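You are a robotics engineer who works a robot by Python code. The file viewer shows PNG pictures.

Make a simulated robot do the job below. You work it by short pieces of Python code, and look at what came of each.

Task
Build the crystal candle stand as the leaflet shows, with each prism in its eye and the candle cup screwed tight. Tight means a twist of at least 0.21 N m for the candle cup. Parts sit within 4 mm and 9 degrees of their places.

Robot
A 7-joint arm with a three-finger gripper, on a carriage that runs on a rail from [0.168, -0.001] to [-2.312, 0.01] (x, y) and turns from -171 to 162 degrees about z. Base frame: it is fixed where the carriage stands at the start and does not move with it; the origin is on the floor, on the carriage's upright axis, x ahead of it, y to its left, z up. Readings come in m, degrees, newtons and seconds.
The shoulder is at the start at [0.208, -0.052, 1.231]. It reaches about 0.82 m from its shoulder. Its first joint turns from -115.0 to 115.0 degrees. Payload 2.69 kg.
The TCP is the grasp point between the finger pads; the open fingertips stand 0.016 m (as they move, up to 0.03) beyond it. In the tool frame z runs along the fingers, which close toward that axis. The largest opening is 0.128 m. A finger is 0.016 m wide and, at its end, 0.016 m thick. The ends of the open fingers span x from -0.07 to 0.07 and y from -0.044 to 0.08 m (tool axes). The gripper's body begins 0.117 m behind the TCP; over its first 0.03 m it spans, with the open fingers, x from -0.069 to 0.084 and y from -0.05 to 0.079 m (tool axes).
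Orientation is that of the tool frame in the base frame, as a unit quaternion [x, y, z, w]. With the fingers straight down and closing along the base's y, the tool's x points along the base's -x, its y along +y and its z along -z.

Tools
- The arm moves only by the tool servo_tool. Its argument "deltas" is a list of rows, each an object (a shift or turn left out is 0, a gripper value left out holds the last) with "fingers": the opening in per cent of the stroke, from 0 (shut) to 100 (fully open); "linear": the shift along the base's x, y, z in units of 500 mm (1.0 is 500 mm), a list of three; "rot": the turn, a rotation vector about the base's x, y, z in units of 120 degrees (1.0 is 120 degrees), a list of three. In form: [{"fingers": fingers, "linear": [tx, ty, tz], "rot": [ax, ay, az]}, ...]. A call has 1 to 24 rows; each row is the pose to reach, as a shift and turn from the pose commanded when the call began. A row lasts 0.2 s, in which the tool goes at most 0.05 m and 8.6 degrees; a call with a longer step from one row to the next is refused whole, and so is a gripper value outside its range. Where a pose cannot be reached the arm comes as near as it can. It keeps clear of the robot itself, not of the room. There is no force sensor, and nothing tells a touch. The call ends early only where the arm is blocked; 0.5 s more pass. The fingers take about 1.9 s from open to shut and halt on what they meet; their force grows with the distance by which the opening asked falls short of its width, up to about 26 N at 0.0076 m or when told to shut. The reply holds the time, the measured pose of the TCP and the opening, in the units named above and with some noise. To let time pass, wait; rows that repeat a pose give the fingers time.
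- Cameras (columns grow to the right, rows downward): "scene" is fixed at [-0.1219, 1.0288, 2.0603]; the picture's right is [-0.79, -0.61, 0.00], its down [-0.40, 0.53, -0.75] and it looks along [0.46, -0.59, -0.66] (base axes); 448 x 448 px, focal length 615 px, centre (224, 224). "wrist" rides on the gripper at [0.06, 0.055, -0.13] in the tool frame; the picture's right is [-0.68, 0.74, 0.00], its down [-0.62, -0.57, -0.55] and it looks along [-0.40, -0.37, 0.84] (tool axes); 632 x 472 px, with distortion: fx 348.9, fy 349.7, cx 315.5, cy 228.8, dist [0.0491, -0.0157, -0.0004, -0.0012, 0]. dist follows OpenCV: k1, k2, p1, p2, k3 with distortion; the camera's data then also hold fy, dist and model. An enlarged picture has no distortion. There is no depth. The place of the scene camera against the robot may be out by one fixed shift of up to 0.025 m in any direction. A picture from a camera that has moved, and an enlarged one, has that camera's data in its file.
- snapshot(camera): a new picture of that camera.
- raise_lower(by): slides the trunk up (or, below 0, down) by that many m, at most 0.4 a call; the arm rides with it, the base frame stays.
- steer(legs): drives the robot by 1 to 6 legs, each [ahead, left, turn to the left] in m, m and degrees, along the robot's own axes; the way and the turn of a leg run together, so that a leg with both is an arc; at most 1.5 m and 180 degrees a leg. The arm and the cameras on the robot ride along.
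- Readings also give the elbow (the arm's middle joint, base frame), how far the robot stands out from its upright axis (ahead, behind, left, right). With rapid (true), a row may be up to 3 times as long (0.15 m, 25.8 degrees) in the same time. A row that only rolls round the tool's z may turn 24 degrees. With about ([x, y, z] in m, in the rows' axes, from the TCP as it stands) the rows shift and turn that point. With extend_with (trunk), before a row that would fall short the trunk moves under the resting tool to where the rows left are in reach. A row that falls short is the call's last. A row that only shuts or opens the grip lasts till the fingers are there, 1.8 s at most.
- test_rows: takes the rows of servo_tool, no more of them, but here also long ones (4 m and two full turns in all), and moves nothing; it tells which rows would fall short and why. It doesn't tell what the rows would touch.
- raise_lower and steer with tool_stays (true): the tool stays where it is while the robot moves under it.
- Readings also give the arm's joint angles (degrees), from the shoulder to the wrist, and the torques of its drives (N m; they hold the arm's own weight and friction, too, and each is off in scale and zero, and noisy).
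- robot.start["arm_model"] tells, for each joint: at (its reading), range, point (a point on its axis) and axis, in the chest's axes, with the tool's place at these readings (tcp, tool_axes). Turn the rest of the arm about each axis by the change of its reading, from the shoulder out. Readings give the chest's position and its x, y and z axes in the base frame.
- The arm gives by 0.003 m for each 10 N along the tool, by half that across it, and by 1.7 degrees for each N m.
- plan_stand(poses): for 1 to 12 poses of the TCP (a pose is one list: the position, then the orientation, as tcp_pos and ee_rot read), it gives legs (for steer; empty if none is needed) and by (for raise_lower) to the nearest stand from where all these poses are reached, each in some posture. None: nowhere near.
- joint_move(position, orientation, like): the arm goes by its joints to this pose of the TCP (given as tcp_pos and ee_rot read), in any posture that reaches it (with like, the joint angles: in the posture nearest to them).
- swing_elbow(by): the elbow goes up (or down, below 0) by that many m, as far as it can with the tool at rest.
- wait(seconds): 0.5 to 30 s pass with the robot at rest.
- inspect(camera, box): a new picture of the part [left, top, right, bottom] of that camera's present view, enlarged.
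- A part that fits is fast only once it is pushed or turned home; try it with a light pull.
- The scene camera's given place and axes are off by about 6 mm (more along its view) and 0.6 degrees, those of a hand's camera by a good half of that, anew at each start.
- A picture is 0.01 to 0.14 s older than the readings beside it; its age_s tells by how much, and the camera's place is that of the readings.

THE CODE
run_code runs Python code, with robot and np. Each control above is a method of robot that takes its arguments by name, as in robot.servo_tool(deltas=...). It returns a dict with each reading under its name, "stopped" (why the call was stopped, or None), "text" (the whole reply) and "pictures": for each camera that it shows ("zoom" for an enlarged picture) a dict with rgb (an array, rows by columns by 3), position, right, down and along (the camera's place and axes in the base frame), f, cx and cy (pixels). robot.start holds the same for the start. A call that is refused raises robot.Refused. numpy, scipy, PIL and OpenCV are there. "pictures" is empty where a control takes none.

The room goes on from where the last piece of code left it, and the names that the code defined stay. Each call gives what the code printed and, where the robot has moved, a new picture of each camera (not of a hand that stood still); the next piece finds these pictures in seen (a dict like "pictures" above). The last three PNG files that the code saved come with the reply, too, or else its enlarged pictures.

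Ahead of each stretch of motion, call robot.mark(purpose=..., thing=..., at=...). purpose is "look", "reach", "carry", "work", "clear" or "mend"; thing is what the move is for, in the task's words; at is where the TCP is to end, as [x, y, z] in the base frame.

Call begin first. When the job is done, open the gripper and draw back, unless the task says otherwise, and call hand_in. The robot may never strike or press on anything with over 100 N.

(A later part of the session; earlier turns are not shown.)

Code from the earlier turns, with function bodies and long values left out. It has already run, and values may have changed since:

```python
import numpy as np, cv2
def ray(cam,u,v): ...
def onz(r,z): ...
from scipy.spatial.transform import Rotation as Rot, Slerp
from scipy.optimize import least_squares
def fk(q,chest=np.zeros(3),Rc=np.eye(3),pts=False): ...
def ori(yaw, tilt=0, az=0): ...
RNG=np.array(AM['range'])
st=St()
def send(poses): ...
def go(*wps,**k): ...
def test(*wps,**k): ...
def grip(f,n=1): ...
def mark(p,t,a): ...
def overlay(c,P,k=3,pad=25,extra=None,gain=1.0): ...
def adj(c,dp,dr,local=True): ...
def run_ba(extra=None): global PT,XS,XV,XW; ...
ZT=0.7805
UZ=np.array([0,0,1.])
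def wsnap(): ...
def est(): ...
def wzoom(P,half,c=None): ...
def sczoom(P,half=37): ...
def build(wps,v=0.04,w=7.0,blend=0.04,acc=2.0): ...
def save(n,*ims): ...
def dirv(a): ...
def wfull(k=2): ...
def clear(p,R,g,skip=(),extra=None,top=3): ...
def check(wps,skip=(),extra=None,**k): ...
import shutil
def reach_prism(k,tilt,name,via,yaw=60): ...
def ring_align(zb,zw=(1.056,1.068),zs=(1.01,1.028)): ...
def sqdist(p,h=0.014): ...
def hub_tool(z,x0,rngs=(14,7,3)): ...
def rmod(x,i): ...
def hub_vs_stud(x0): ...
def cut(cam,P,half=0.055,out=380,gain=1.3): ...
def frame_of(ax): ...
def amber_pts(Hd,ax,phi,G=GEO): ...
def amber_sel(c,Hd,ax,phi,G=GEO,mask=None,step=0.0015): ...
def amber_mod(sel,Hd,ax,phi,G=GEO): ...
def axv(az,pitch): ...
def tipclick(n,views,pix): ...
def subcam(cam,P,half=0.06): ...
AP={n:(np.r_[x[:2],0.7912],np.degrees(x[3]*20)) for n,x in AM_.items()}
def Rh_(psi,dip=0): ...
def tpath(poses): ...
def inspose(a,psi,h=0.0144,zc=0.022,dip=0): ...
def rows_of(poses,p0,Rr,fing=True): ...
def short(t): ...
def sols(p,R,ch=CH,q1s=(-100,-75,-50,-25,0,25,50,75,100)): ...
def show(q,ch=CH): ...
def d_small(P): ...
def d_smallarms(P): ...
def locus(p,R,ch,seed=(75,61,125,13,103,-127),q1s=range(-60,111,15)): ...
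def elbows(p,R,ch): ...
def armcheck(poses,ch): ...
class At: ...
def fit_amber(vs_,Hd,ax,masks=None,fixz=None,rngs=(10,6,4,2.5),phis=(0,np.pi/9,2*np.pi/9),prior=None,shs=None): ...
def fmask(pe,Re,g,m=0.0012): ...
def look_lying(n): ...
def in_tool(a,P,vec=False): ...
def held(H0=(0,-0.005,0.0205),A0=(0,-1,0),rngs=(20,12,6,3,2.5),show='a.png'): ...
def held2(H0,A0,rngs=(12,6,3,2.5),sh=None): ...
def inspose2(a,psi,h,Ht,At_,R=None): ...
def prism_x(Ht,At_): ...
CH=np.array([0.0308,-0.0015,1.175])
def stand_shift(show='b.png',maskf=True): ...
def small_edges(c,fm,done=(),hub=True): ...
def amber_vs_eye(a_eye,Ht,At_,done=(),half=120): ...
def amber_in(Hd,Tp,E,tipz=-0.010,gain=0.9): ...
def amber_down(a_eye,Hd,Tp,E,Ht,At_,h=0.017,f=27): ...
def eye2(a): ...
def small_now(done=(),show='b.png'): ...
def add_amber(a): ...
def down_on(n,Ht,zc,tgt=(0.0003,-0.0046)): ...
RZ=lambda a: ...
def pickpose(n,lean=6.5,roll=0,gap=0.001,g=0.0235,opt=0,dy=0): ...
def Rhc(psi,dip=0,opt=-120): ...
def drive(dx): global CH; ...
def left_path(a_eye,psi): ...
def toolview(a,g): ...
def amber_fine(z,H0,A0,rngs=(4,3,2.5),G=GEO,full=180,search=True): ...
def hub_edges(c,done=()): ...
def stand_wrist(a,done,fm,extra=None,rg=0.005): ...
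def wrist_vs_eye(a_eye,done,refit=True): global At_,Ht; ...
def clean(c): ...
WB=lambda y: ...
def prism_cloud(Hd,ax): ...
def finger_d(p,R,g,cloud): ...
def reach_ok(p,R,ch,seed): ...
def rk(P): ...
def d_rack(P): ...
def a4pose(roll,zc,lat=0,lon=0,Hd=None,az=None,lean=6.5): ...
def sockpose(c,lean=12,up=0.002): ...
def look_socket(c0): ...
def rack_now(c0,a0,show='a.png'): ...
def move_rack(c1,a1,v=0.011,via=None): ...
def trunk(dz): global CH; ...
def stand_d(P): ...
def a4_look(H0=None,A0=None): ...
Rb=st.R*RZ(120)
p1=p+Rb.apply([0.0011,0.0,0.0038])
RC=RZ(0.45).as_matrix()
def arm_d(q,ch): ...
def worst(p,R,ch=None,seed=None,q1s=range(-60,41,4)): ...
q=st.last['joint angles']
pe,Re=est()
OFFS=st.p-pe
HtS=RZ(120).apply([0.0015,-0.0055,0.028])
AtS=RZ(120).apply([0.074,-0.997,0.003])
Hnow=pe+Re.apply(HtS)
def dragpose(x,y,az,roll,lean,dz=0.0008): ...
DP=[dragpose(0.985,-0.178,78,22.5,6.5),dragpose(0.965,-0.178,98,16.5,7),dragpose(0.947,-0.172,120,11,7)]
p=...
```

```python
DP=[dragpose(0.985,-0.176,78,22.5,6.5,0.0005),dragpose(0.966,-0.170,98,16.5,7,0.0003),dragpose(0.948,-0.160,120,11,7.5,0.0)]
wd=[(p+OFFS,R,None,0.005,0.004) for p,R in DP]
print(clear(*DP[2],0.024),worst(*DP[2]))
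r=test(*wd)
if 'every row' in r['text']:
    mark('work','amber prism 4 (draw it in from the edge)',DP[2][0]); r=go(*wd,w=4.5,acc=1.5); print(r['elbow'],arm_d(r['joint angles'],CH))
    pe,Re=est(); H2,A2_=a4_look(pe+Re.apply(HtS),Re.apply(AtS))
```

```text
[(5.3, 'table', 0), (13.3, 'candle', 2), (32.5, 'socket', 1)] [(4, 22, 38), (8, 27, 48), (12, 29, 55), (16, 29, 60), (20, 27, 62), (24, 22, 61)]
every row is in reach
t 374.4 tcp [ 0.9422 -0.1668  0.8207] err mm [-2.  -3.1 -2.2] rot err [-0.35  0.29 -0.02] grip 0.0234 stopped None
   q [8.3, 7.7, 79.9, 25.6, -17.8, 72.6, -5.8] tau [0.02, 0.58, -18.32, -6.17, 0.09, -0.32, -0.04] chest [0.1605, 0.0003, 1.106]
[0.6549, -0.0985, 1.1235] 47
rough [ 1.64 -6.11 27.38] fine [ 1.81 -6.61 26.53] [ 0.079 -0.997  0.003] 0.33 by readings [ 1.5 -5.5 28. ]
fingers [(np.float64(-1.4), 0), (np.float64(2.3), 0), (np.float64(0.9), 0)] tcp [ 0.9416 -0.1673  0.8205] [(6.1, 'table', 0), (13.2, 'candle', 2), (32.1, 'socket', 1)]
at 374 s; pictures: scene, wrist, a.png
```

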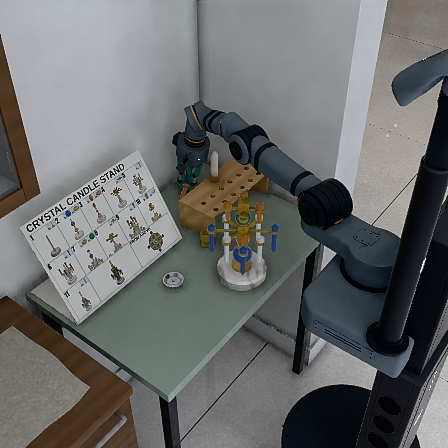

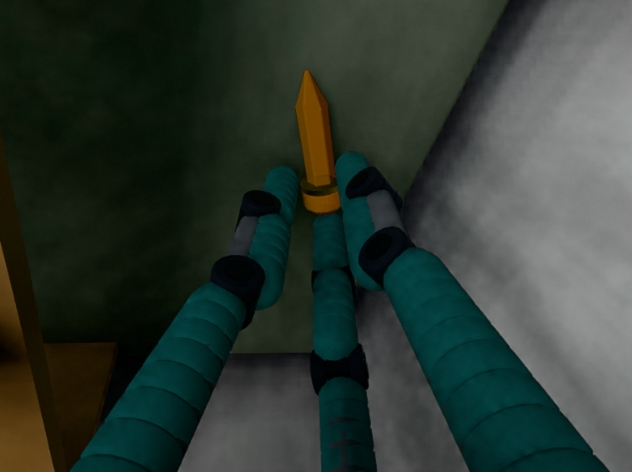

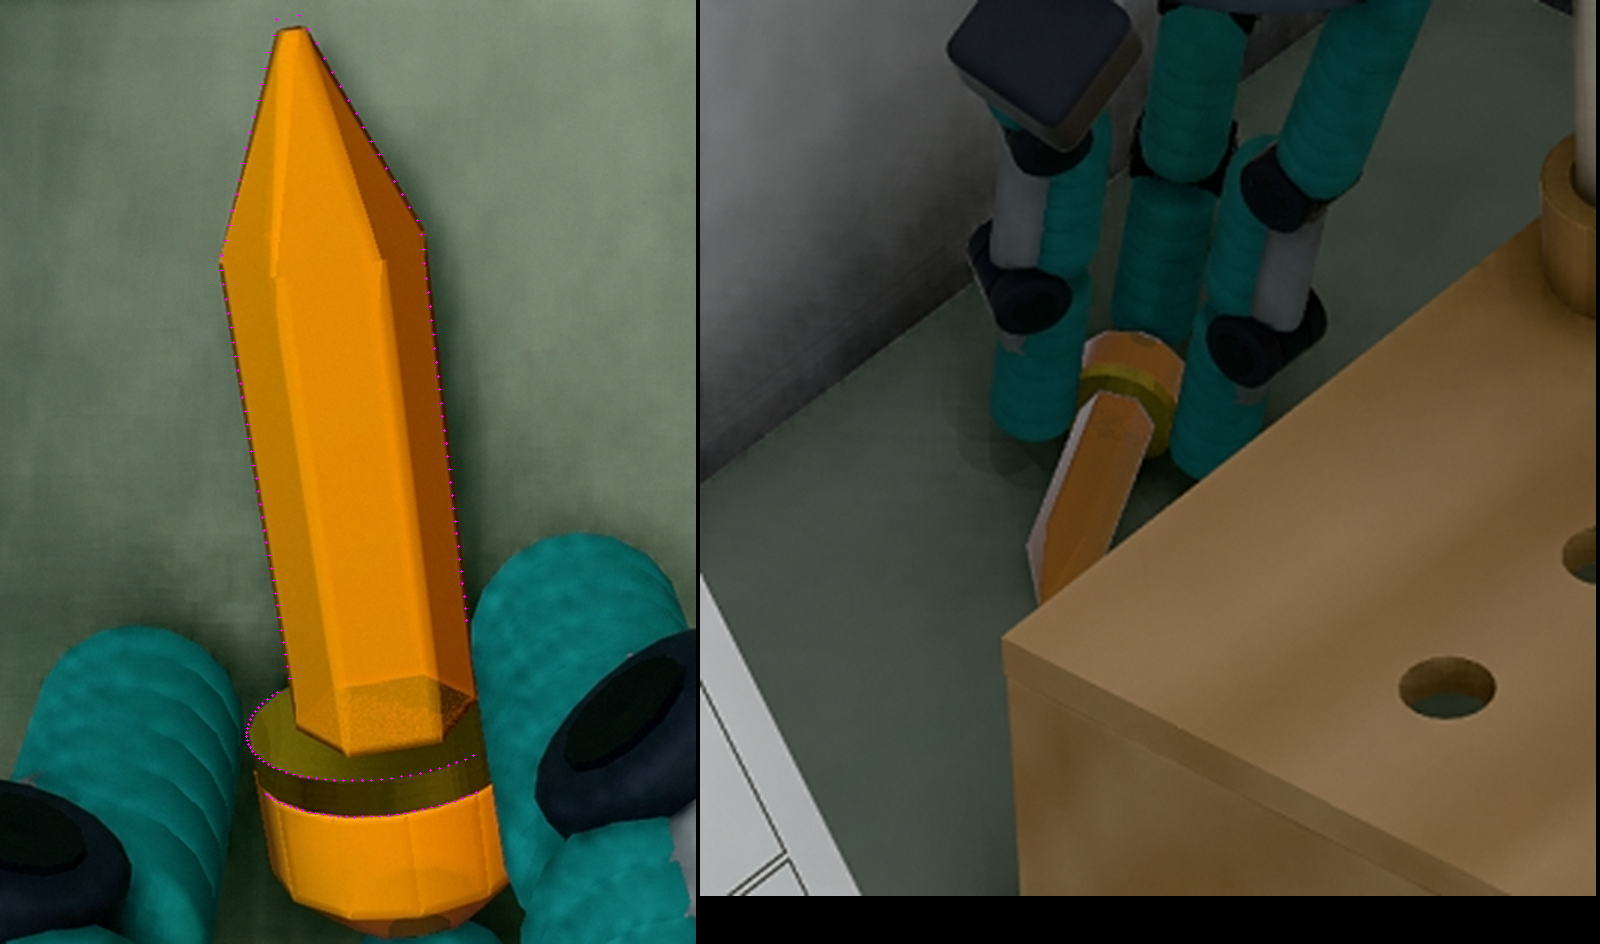

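```python
mark('reach','amber prism 4',st.p-[0,0,0.005])
Rb=st.R*RZ(120); p=st.p.copy(); p1=p+Rb.apply([0.0004,0.0,0.005])
send([(p,st.R,22.0),(p+Rb.apply([0.0004,0,0.0025]),st.R,22.0),(p1,st.R,22.0),(p1,st.R,12.0)])
mark('carry','amber prism 4',inspose(126,-70)[0])
w=[(st.p+[0.0,0.004,0.045],None,None,0.018)]; 
with At(st.p-OFFS,st.R,18.3): check([(w[0][0]-OFFS,)])
r=go(*w,acc=1.0); print(r['elbow'])
def held3(H0,A0):
    pe,Re=est(); a=wzoom(pe+Re.apply(H0+A0*0.022),110); t=toolview(a,st.last['grip_width'])
    H1,A1_,e,Ps=fit_amber([t],H0,A0,[t['fm']],rngs=(20,12,6,3),prior=lambda x:np.r_[(x[2]-H0[2])/0.001,x[3]/0.0005,x[4]/0.005])
    (H2,A2_,ph,_),e2,Pp=amber_fine(t,H1,A1_,rngs=(5,3,2.5),full=130)
    print('rough',(RZ(-120).apply(H1)*1000).round(2),'fine',(RZ(-120).apply(H2)*1000).round(2),RZ(-120).apply(A2_).round(3),round(e2,2)); save('a.png',overlay(t,Pp,2,pad=80,gain=1.5)); return H2,A2_
Ht,At_=held3(RZ(120).apply([0.0015,-0.006,0.0222]),RZ(120).apply([0.11,-0.994,0]))
```

```text
t 376.6 tcp [ 0.9457 -0.1655  0.8151] err mm [ 0.  -1.9 -3. ] rot err [-0.33  0.3  -0.13] grip 0.0233 stopped None
   q [10.9, 4.1, 82.6, 20.8, -18.9, 75.1, -5.5] tau [-0.09, 0.37, -18.04, -5.97, 0.1, -0.32, -0.03] chest [0.1604, 0.0004, 1.106]
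clearance [(6.2, 'table', 0, [0.944, -0.164, 0.821]), (14.8, 'candle', 2, [0.944, -0.164, 0.821]), (41.0, 'wallB', 3, [0.944, -0.161, 0.86])]
t 378.1 tcp [ 0.9425 -0.1638  0.8615] err mm [-3.2 -4.2 -1.6] rot err [-0.33  0.3  -0.13] grip 0.0156 stopped None
   q [10.1, 4.9, 75.9, 24.7, -20.2, 78.5, -6.6] tau [-0.36, 0.39, -18.14, -5.9, 0.07, -0.35, 0.03] chest [0.1603, 0.0006, 1.106]
[0.6554, -0.0979, 1.1431]
rough [-3.61 -7.2  22.29] fine [ -2.21 -12.86  19.93] [ 0.225 -0.945 -0.237] 0.43
at 378 s; pictures: scene, wrist, a.png
```

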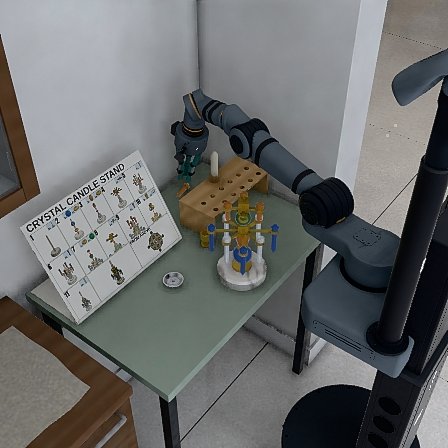

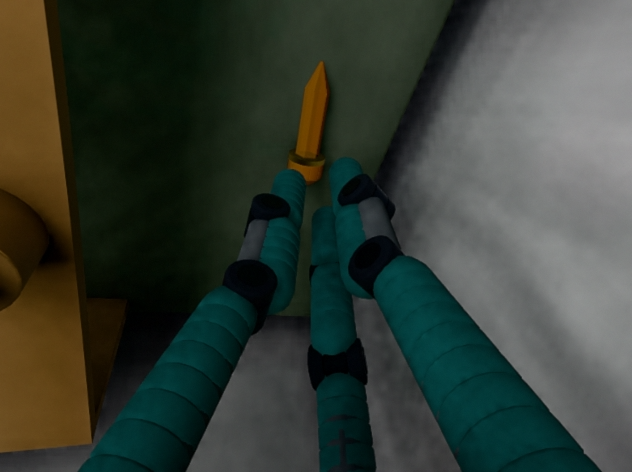

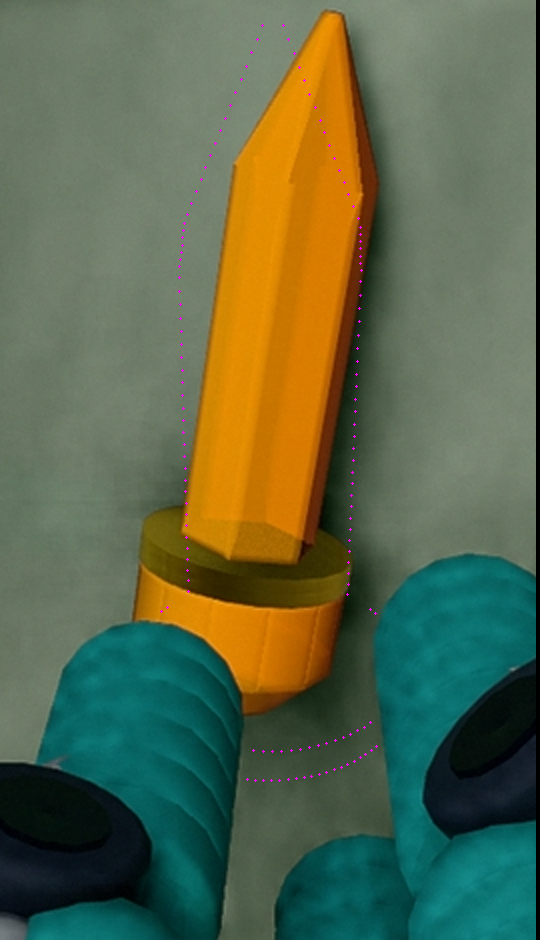

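```python
w=wsnap(); cwv=adj(w,XW[:3],XW[3:])
Hc=onz(ray(cwv,307,158),0.7912); Tc2=onz(ray(cwv,322,62),0.7855); print(Hc,Tc2,np.linalg.norm(Hc-Tc2))
az=np.degrees(np.arctan2(*(Tc2-Hc)[1::-1])); AP['A4']=(Hc,az)
H,A_,a=look_lying('A4'); AP['A4']=(np.r_[H[:2],0.7912],np.degrees(np.arctan2(A_[1],A_[0]))); print(AP['A4'])
t=toolview(a,0.0156); (H2,A2_,ph,_),e2,Pp=amber_fine(t,in_tool(a,H),in_tool(a,A_,True),rngs=(5,3,2.5),full=130); print((H2-in_tool(a,H))*1000,e2,ph)
for l in st.log[-6:]: print(l[2],l[4],l[7])
for roll,lean in ((8,6.5),(9,6.5),(10,6.5),(11,6.5),(9,9),(10,9)):
    p,R,zc_=pickpose('A4',lean,roll=-roll,opt=-120); print(roll,lean,p.round(4),round(zc_,4),clear(p,R,0.032,top=3),worst(p,R))
```

```text
[ 0.9506 -0.1658  0.7912] [ 0.945  -0.1146  0.7855] 0.05176057338367381
seen [ 0.95   -0.1638  0.7912] d mm [-0.6364  1.9122  0.0061] az 96.2 0.24838565084281655 tcp [ 0.9428 -0.1636  0.8603] cmd [ 0.9457 -0.1596  0.8631]
(array([ 0.95  , -0.1638,  0.7912]), np.float64(96.24791635015767))
[-0.036  -0.0627  0.7285] 0.11729914255555018 0.73835160512417
[ 0.9814 -0.1706  0.8247] 0.0304 368.2
[ 0.983  -0.1716  0.8212] 0.0273 369.3
[ 0.9856 -0.1729  0.8186] 0.0239 371.0
[ 0.9422 -0.1668  0.8207] 0.0234 374.4
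[ 0.9457 -0.1655  0.8151] 0.0233 376.6
[ 0.9425 -0.1638  0.8615] 0.0156 378.1
8 6.5 [ 0.9467 -0.1662  0.816 ] 0.0247 [(1.2, 'table', 0), (29.0, 'wallB', 3), (31.9, 'candle', 2)] []
9 6.5 [ 0.9462 -0.1662  0.8164] 0.0251 [(1.2, 'table', 0), (28.6, 'candle', 2), (31.9, 'wallB', 3)] []
10 6.5 [ 0.9457 -0.1662  0.8168] 0.0256 [(1.2, 'table', 0), (25.2, 'candle', 2), (34.7, 'wallB', 3)] []
11 6.5 [ 0.9452 -0.1662  0.8171] 0.026 [(1.2, 'table', 0), (21.9, 'candle', 2), (37.2, 'rack', 1)] [(12, 15, 37)]
9 9 [ 0.946  -0.165   0.8169] 0.0256 [(1.2, 'table', 0), (29.7, 'candle', 2), (32.8, 'wallB', 3)] []
10 9 [ 0.9455 -0.165   0.8173] 0.026 [(1.2, 'table', 0), (26.4, 'candle', 2), (35.6, 'wallB', 3)] []
at 378 s; pictures: a.png
```

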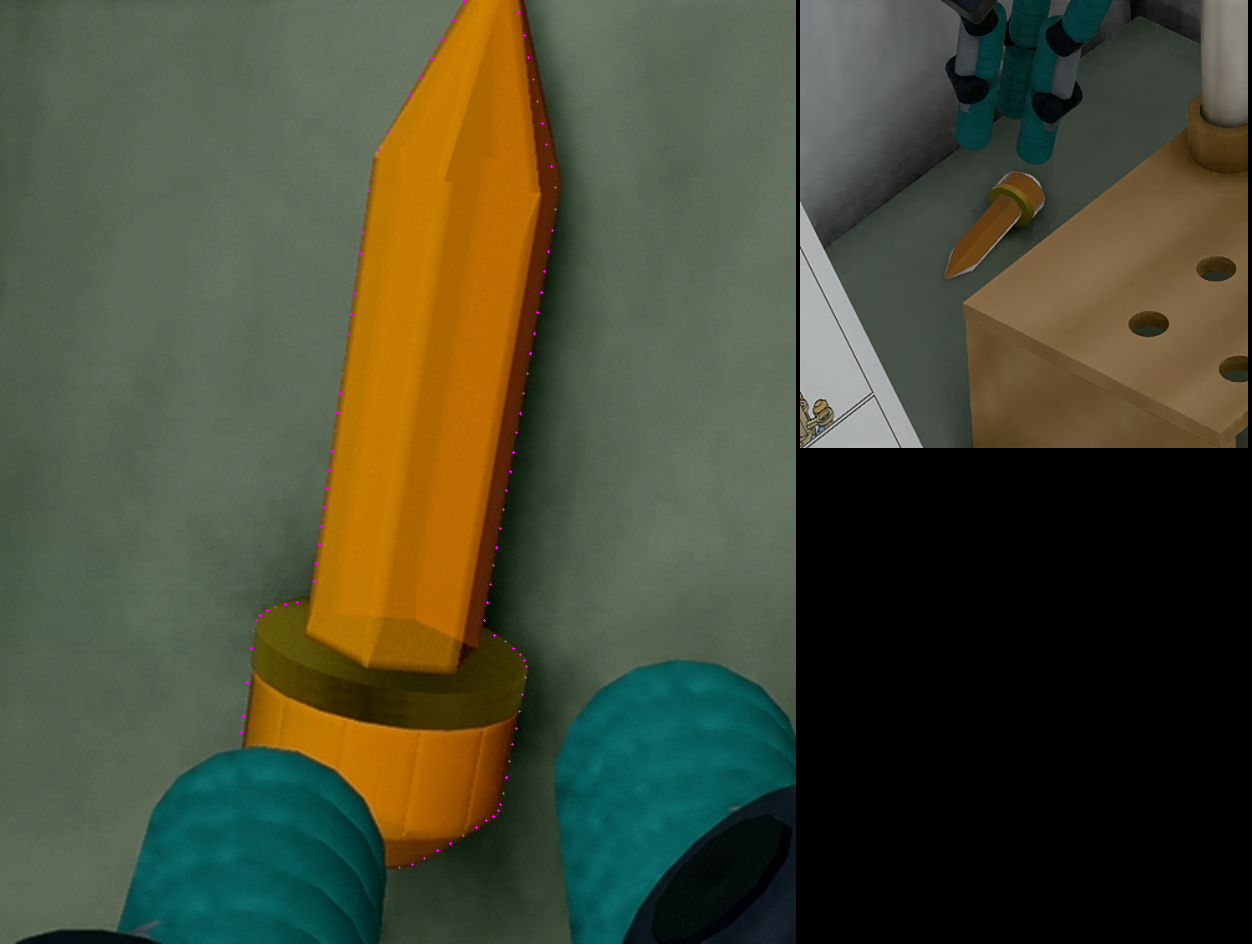

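```python
Hd,az=AP['A4']; ax4=axv(np.radians(az),np.radians(-6.5)); cl4=prism_cloud(Hd,ax4)
pP,RP=a4pose(12.5,0.0258,0.0003,0.0003,Hd,az-4.6); up=-RP.apply(UZ)
print((RP*RZ(120)).inv().apply(ax4),pP,finger_d(pP,RP,0.031,cl4),clear(pP,RP,0.031),worst(pP,RP))
OFFS=np.array([0.0018,0.003,0.0025])
w=[(pP+up*0.022+OFFS,RP,24.5,0.008),(pP+up*0.008+OFFS,RP,24.5,0.007)]
with At(st.p-OFFS,st.R,st.f): check([(x[0]-OFFS,*x[1:]) for x in w],w=6)
r=test(*(w+[(pP+OFFS-up*0.003,RP)]))
if 'every row' in r['text']:
    mark('mend','amber prism 4',pP); r=go(*w,w=6,acc=1.0,blend=0.004); print(r['elbow'],arm_d(r['joint angles'],CH))
    H2,A2_=a4_look()
```

```text
[-0.1023 -0.9946 -0.0194] [ 0.9441 -0.1656  0.8167] [(np.float64(3.6), 0), (np.float64(3.6), 0), (np.float64(5.3), 0)] [(0.4, 'table', 0), (18.6, 'candle', 2), (35.8, 'rack', 1)] [(0, 21, 29), (4, 28, 40), (8, 30, 46), (12, 31, 51), (16, 30, 55), (20, 28, 58), (24, 21, 52)]
clearance [(8.1, 'table', 0, [0.942, -0.165, 0.824]), (16.2, 'candle', 2, [0.941, -0.164, 0.831]), (41.6, 'wallB', 3, [0.944, -0.163, 0.859])]
every row is in reach
t 380.3 tcp [ 0.9413 -0.1641  0.8249] err mm [-2.8 -2.4 -2. ] rot err [ 0.03  0.54 -0.24] grip 0.0312 stopped None
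   q [1.5, 13.6, 79.6, 25.1, -23.7, 73.1, 25.6] tau [-0.7, 0.48, -18.44, -6.06, -0.03, -0.44, -0.07] chest [0.16, -0.0009, 1.1044]
[0.6549, -0.0758, 1.1226] 37
rough [ 2.18 -5.02 31.87] fine [ 2.28 -5.38 31.05] [-0.106 -0.994 -0.01 ] 0.24 by readings [ 1.56 -3.67 33.64]
fingers [(np.float64(2.2), 21), (np.float64(4.6), 7), (np.float64(7.1), 11)] tcp [ 0.9413 -0.1639  0.824 ] [(7.8, 'table', 0), (17.8, 'candle', 2), (36.2, 'rack', 1)]
at 380 s; pictures: scene, wrist, a.png
```

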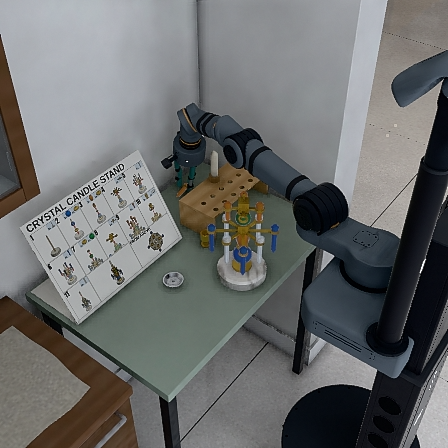

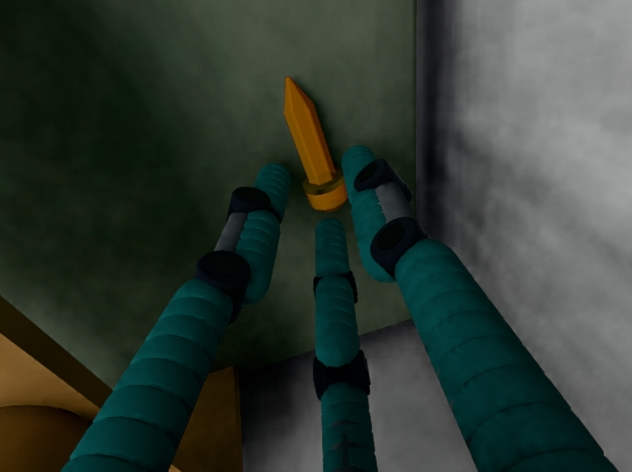

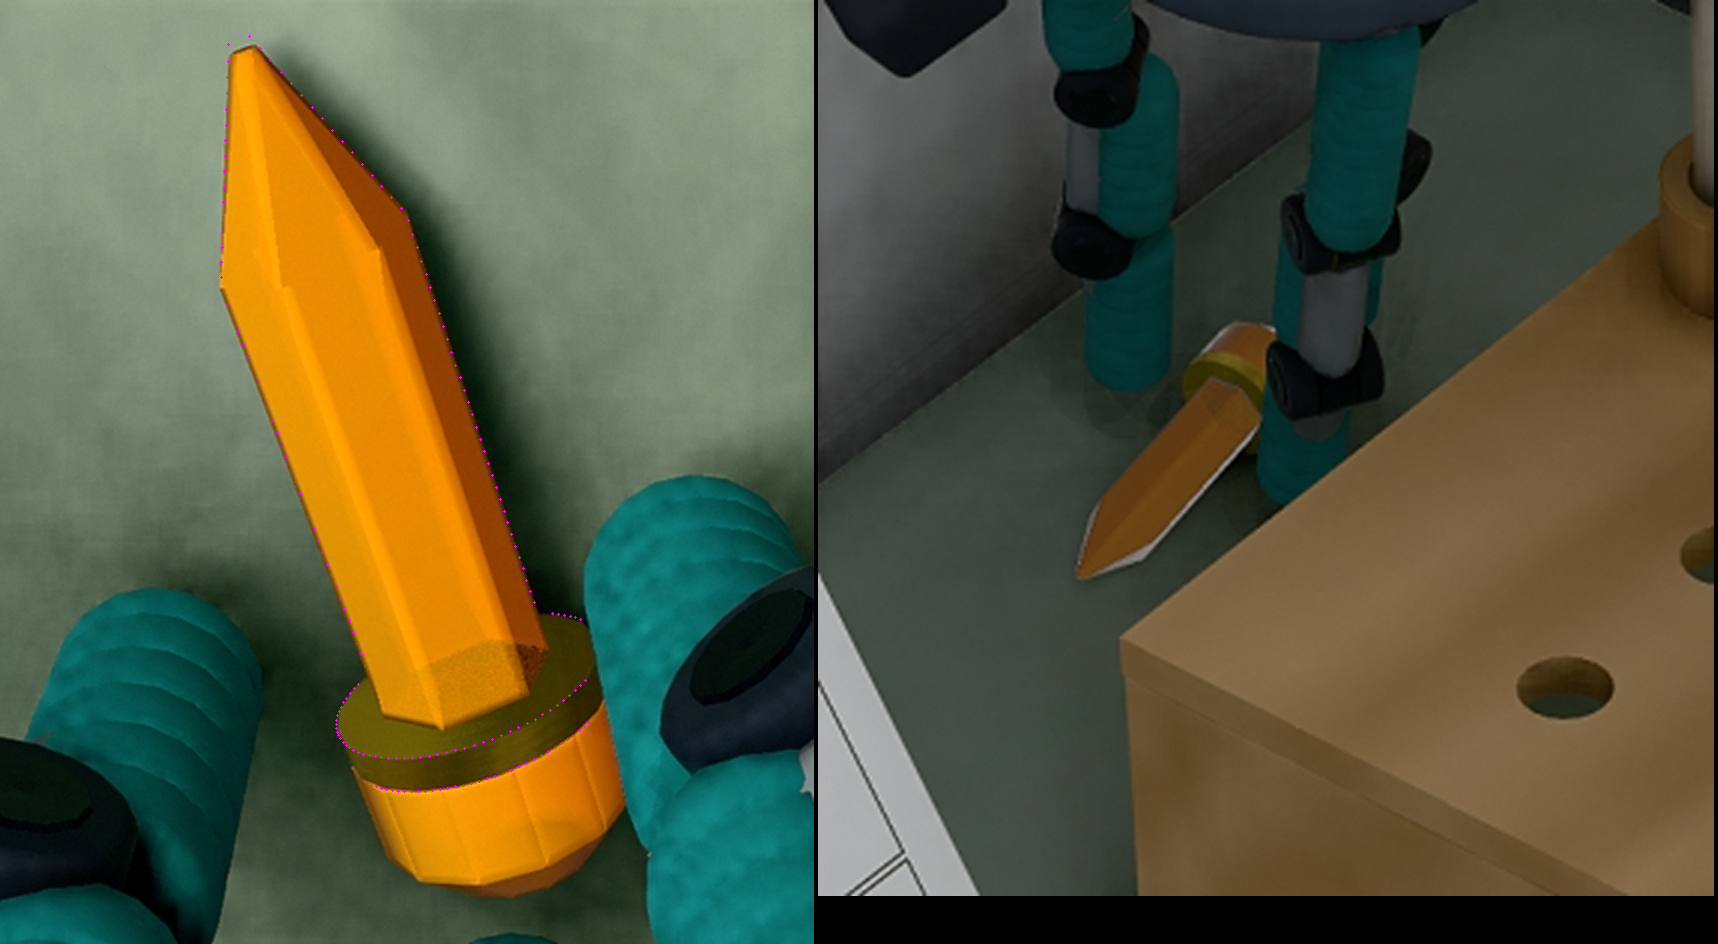

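```python
Rb=st.R*RZ(120); p=st.p.copy(); p1=p+Rb.apply([0.0011,-0.0002,0.0079])
send([(p+Rb.apply([0.001,0,0.003]),st.R,st.f),(p+Rb.apply([0.0011,-0.0002,0.006]),st.R,st.f),(p1,st.R,21.5)])
H2,A2_=a4_look()
if RZ(-120).apply(H2)[2]<0.0255 and abs(RZ(-120).apply(H2)[0]-0.001)<0.002:
    grip(14.5); H2,A2_=a4_look()
```

```text
t 381.3 tcp [ 0.9456 -0.164   0.8172] err mm [-1.3 -1.7 -2.3] rot err [ 0.03  0.54 -0.24] grip 0.0271 stopped None
   q [7.5, 5.6, 83.0, 19.4, -25.2, 76.2, 26.4] tau [-0.32, 0.63, -18.48, -6.2, 0.0, -0.5, -0.07] chest [0.1601, -0.0009, 1.1044]
rough [ 0.35 -5.13 23.66] fine [ 0.45 -5.47 22.87] [-0.108 -0.994 -0.013] 0.26 by readings [-1.43 -2.76 25.39]
fingers [(np.float64(1.0), 0), (np.float64(2.7), 0), (np.float64(3.0), 0)] tcp [ 0.9461 -0.1638  0.8165] [(1.2, 'table', 0), (22.7, 'candle', 2), (39.2, 'rack', 1)]
t 382.0 tcp [ 0.9455 -0.1641  0.8173] err mm [-1.4 -1.8 -2.2] rot err [ 0.03  0.54 -0.24] grip 0.0235 stopped None
   q [7.6, 5.6, 83.0, 19.3, -25.2, 76.2, 26.4] tau [-0.23, 0.34, -18.53, -6.01, -0.13, -0.4, 0.0] chest [0.16, -0.0009, 1.1044]
rough [-0.17 -6.12 23.85] fine [-0.11 -6.98 23.01] [-0.031 -0.997 -0.073] 0.17 by readings [-1.38 -2.87 25.5 ]
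fingers [(np.float64(-0.7), 0), (np.float64(2.3), 0), (np.float64(-0.6), 0)] tcp [ 0.946  -0.1639  0.8166] [(2.0, 'table', 0), (22.5, 'candle', 2), (39.5, 'wallB', 3)]
at 382 s; pictures: scene, wrist, a.png
```

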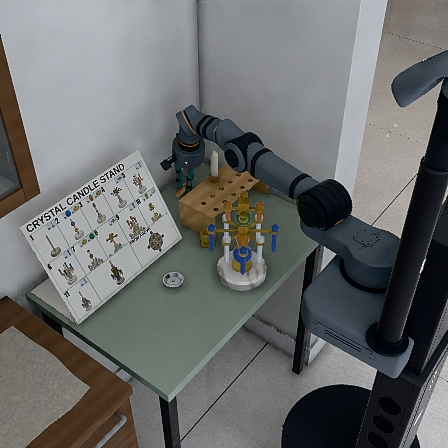

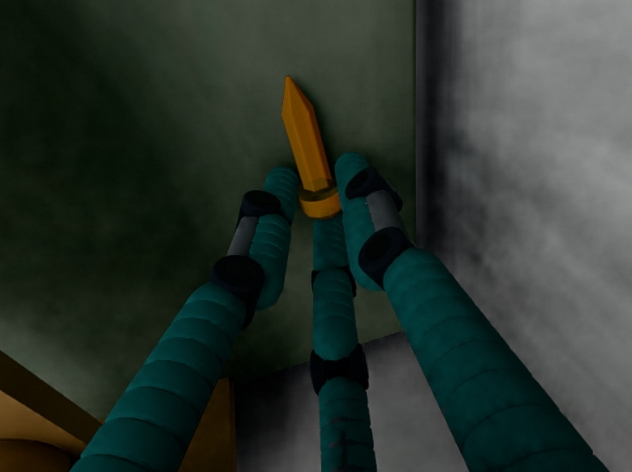

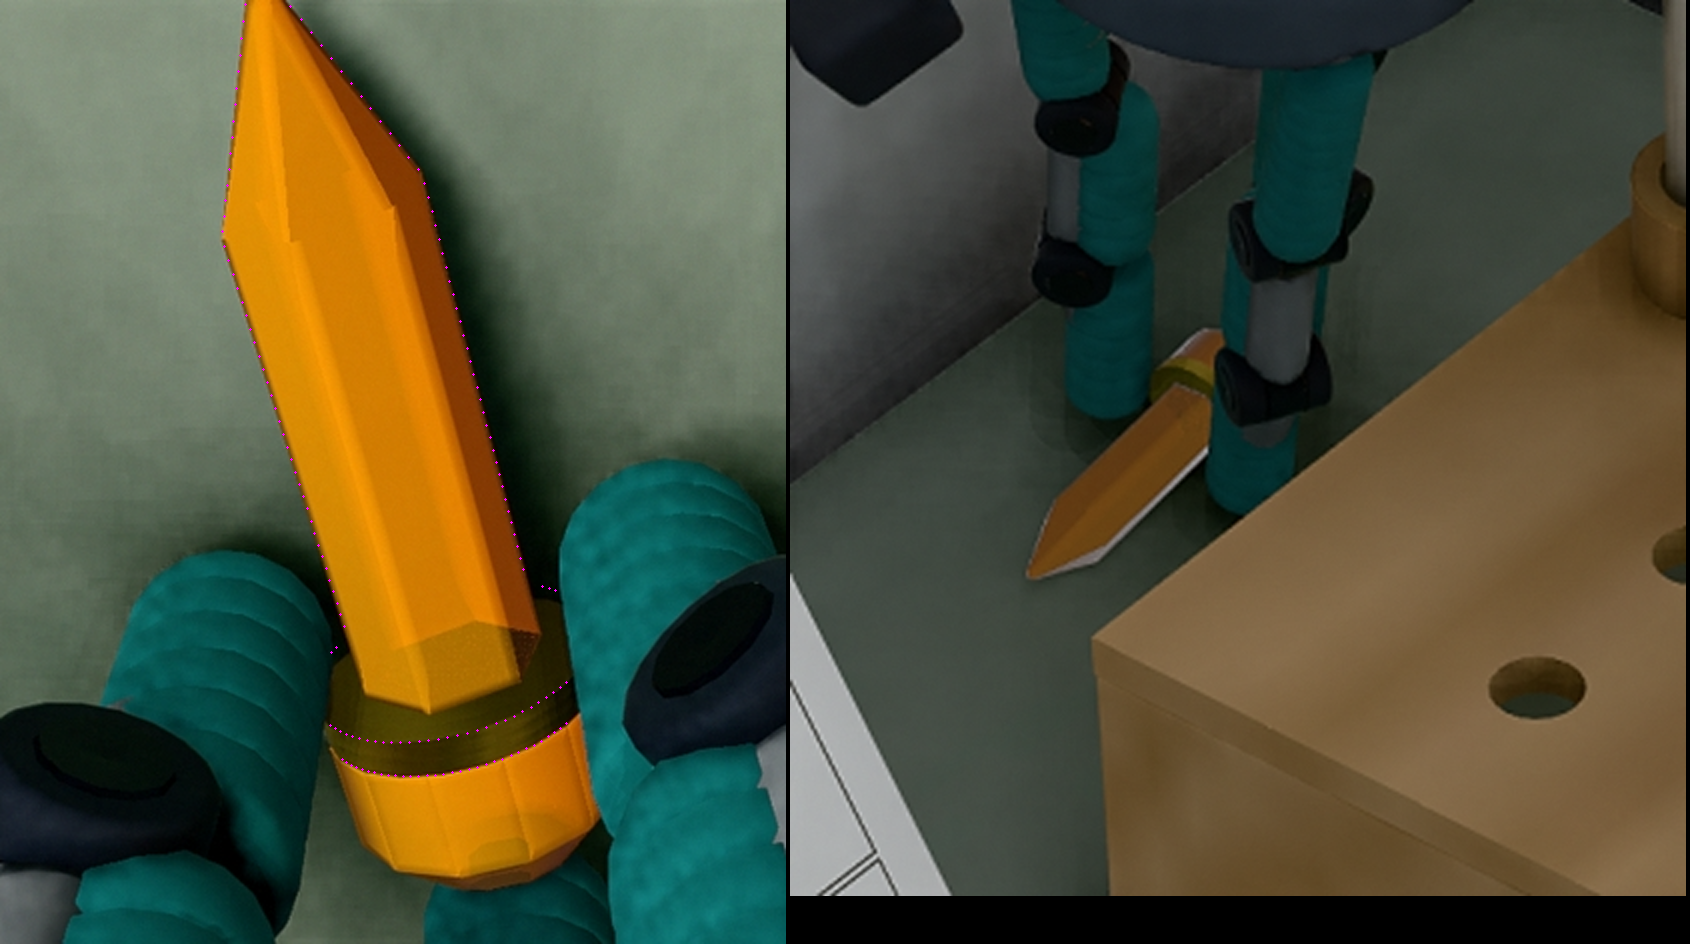

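```python
mark('carry','amber prism 4',inspose(126,-70)[0])
pe,Re=est(); a0=wzoom(pe+Re.apply(H2+A2_*0.02),90)
go((st.p+[0,0.001,0.012],None,None,0.006),acc=1.0)
pe,Re=est(); a1=wzoom(pe+Re.apply(H2+A2_*0.02),90)
Ht,At_=held3(H2,A2_)
save('b.png',*[np.clip(x['rgb']*1.6,0,255).astype(np.uint8) for x in (a0,a1)])
```

```text
t 383.4 tcp [ 0.9467 -0.1618  0.8284] err mm [-0.2 -0.5 -3.1] rot err [ 0.03  0.54 -0.24] grip 0.0235 stopped None
   q [8.2, 4.6, 81.7, 19.2, -25.9, 78.0, 26.1] tau [0.21, 0.56, -18.17, -6.22, -0.07, -0.48, -0.04] chest [0.1601, -0.0009, 1.1044]
rough [ 0.23 -7.19 21.14] fine [-0.05 -6.99 22.94] [-0.03  -0.997 -0.069] 0.16
at 383 s; pictures: scene, wrist, a.png, b.png
```

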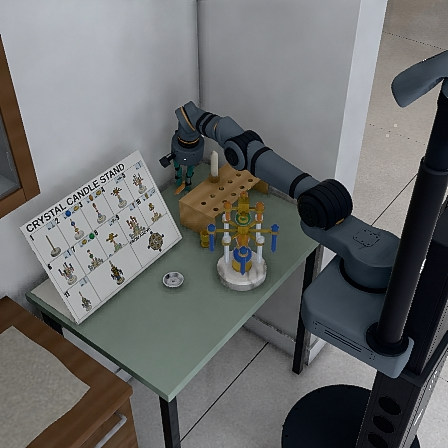

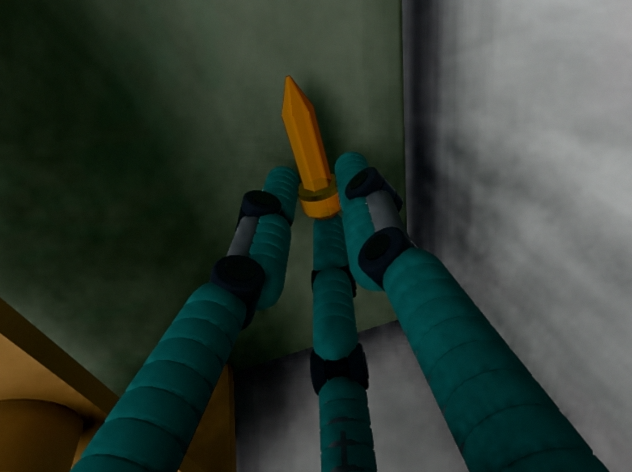

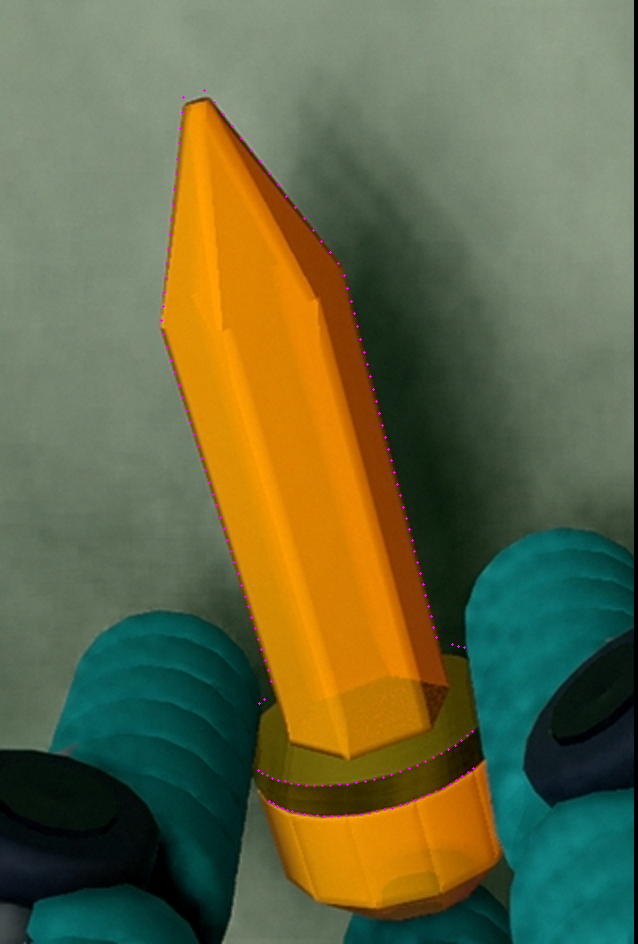

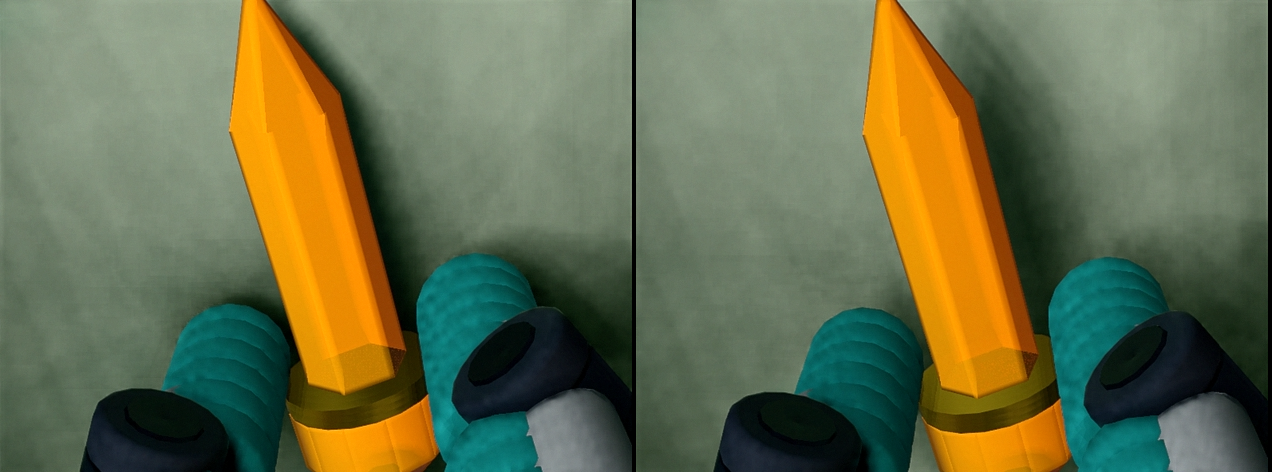

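```python
PX=prism_x(Ht,At_)
with At(st.p-OFFS,st.R,18.3): check([(st.p+[0,0,0.07],)],extra=PX)
r=trunk(0.07)
st.p=st.p-OFFS*[0.6,0.5,1.0]    # commanded pose re-based on the readings
print(est()[0],st.p)
psi=-72
pI,RI=inspose2(126,psi,0.0585,Ht,At_,Rhc(psi))
Rm1=Rot.from_rotvec([0,-np.radians(7),0])*st.R
w2=[(np.array([0.925,-0.135,1.0]),Rm1,None,None,0.03),(np.array([0.83,-0.03,1.085]),Rhc(-66,62),None,None,0.06),(np.array([0.66,0.095,1.115]),Rhc(-70,24),None,None,0.05),(pI+[0,0.004,0.018],RI,None,None,0.008),(pI,RI,None,0.012)]
check(w2,extra=PX); print(len(build(w2))); r=test(*(w2+[(pI-[0,0,0.042],)]))
p,R=inspose2(126,psi,0.0165,Ht,At_,Rhc(psi)); print('   ',clear(p,R,0.0235,top=3),clear(p,R,0.034,top=3))
```

```text
clearance [(21.4, 'candle', 2, [0.945, -0.164, 0.838]), (23.0, 'table', 0, [0.945, -0.164, 0.838]), (41.7, 'wallB', 3, [0.945, -0.164, 0.864])]
moved [-0.0006 -0.0003  0.0698] [ 0.0012 -0.0002  0.0705] None elbow [0.6576, -0.0785, 1.1842]
[ 0.9475 -0.1619  0.8985] [ 0.9458 -0.1628  0.8991]
clearance [(8.0, 'smallarms', 9, [0.548, 0.083, 1.087]), (20.9, 'small', 9, [0.548, 0.083, 1.087]), (23.3, 'am36', 9, [0.587, 0.089, 1.108]), (40.3, 'candle', 2, [0.944, -0.16, 0.908])]
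21
every row is in reach
    [(5.6, 'smallarms', 0), (16.2, 'small', 0), (16.7, 'stack', 0)] [(5.7, 'smallarms', 0), (15.1, 'small', 0), (15.1, 'stack', 0)]
at 385 s; pictures: scene, wrist
```

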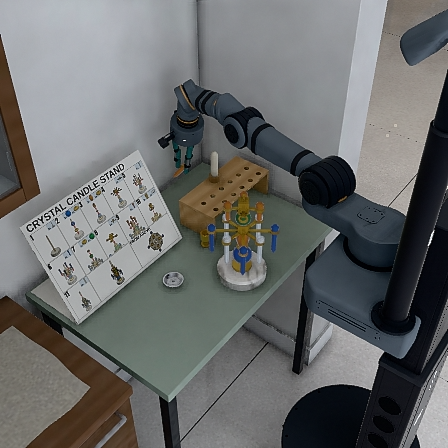

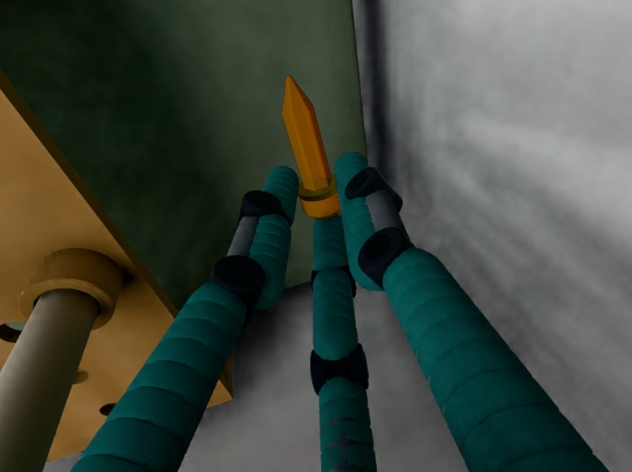

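```python
r=go(*w2); print(r['elbow'])
Ht,At_=held3(Ht,At_); shutil.copy('a.png','c.png')
Hd,Tp,E=wrist_vs_eye(126,(216,306,36),refit=False)
save('b.png',wfull(2)['rgb'],sczoom([*eye2(126),1.04],37)['rgb'])
```

```text
t 389.4 tcp [0.5493 0.0808 1.0854] err mm [ 0.9 -1.7 -1.2] rot err [ 0.22 -0.17 -0.54] grip 0.0235 stopped None
   q [-94.9, 59.2, 59.0, 115.1, -111.3, 117.8, 106.7] tau [-0.64, 0.51, -12.03, -0.81, -0.27, 1.19, 0.01] chest [0.1596, -0.001, 1.177]
[0.4197, 0.3135, 1.2943]
rough [ 0.07 -6.87 21.81] fine [-0.14 -6.76 22.63] [-0.024 -1.    -0.005] 0.19
  stand shift [-0.03  0.87 -1.26] dyaw -0.07 0.15 139
head-eye [ 1.17 -0.96 58.14] tip-eye [ 2.53 -3.86  7.74]
at 389 s; pictures: scene, wrist, c.png, a.png, b.png
```

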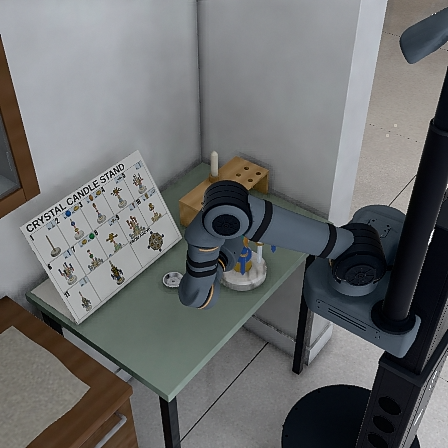

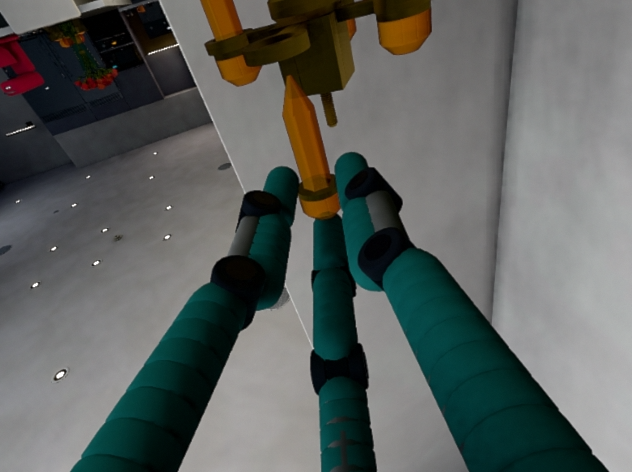

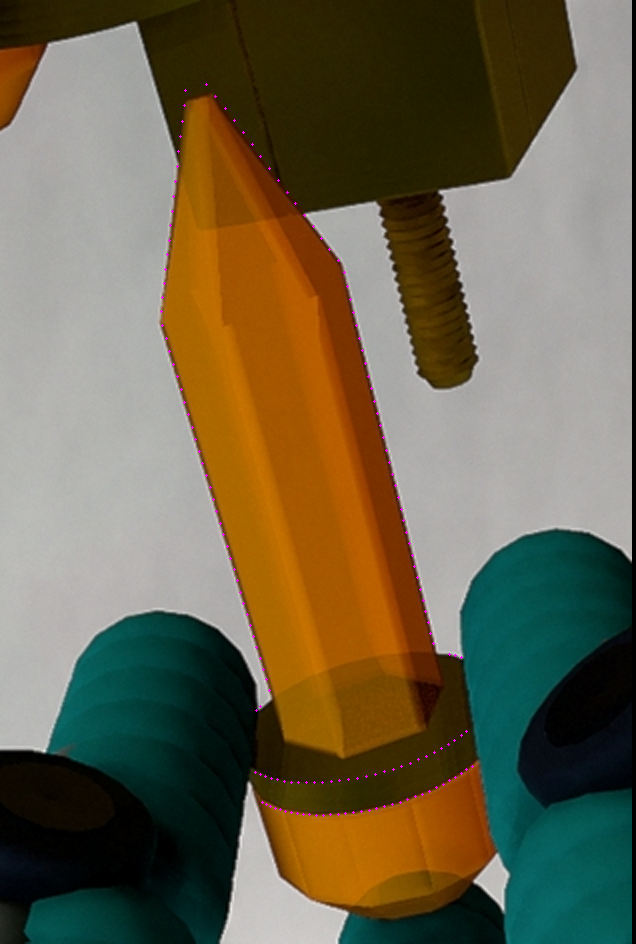

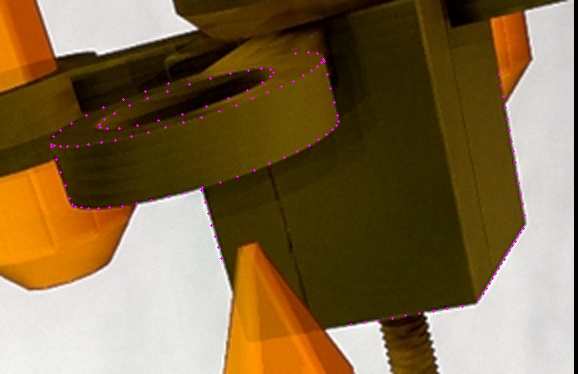

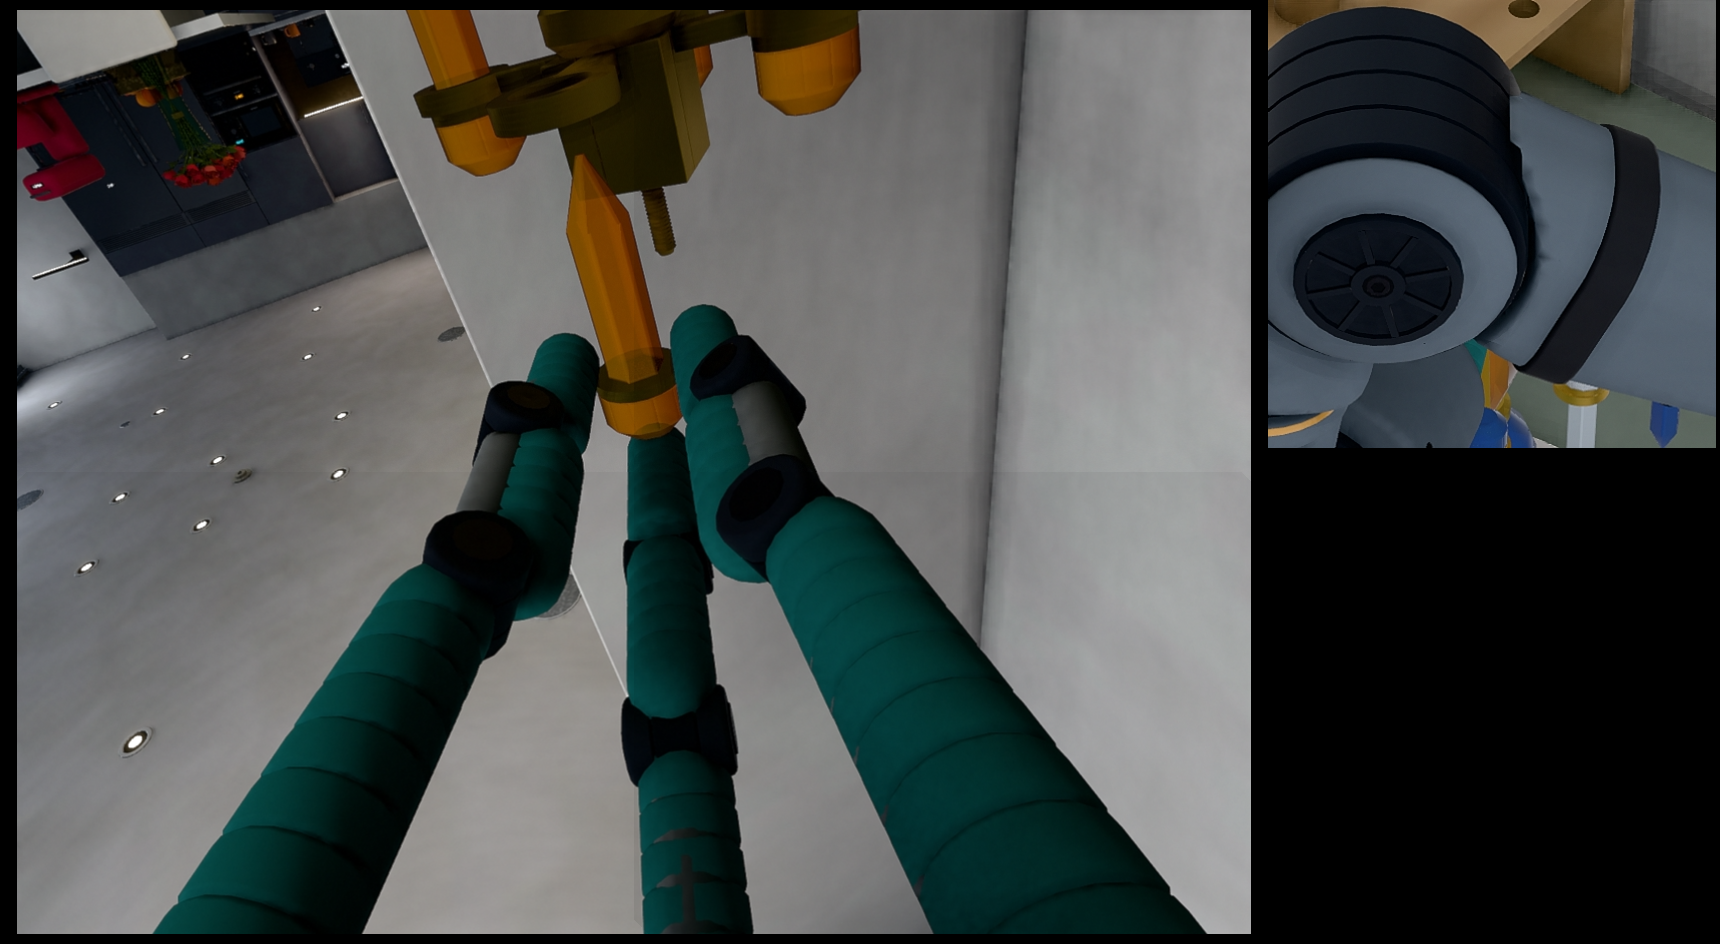

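```python
amber_in(Hd,Tp,E,tipz=-0.009,gain=0.85)
Hd,Tp,E=wrist_vs_eye(126,(216,306,36),refit=True)
```

```text
t 390.7 tcp [0.5467 0.0822 1.0711] err mm [-0.8 -0.8 -0.3] rot err [ 0.06 -0.2  -0.3 ] grip 0.0235 stopped None
   q [-96.1, 60.0, 58.5, 114.9, -108.3, 112.9, 108.1] tau [-0.46, 0.84, -12.47, -0.73, -0.19, 1.19, 0.0] chest [0.1595, -0.0009, 1.1767]
  stand shift [0.19 0.64 0.5 ] dyaw -0.16 0.15 116
  in hand [-0.05 -6.88 22.25] [-0.029 -1.     0.004] 0.13
  refit: head-eye [-1.3   1.11 41.67] tip-eye [-1.31  0.56 -8.82]
head-eye [-1.28  0.73 41.79] tip-eye [-1.19  0.69 -8.71]
at 391 s; pictures: scene, wrist, a.png
```

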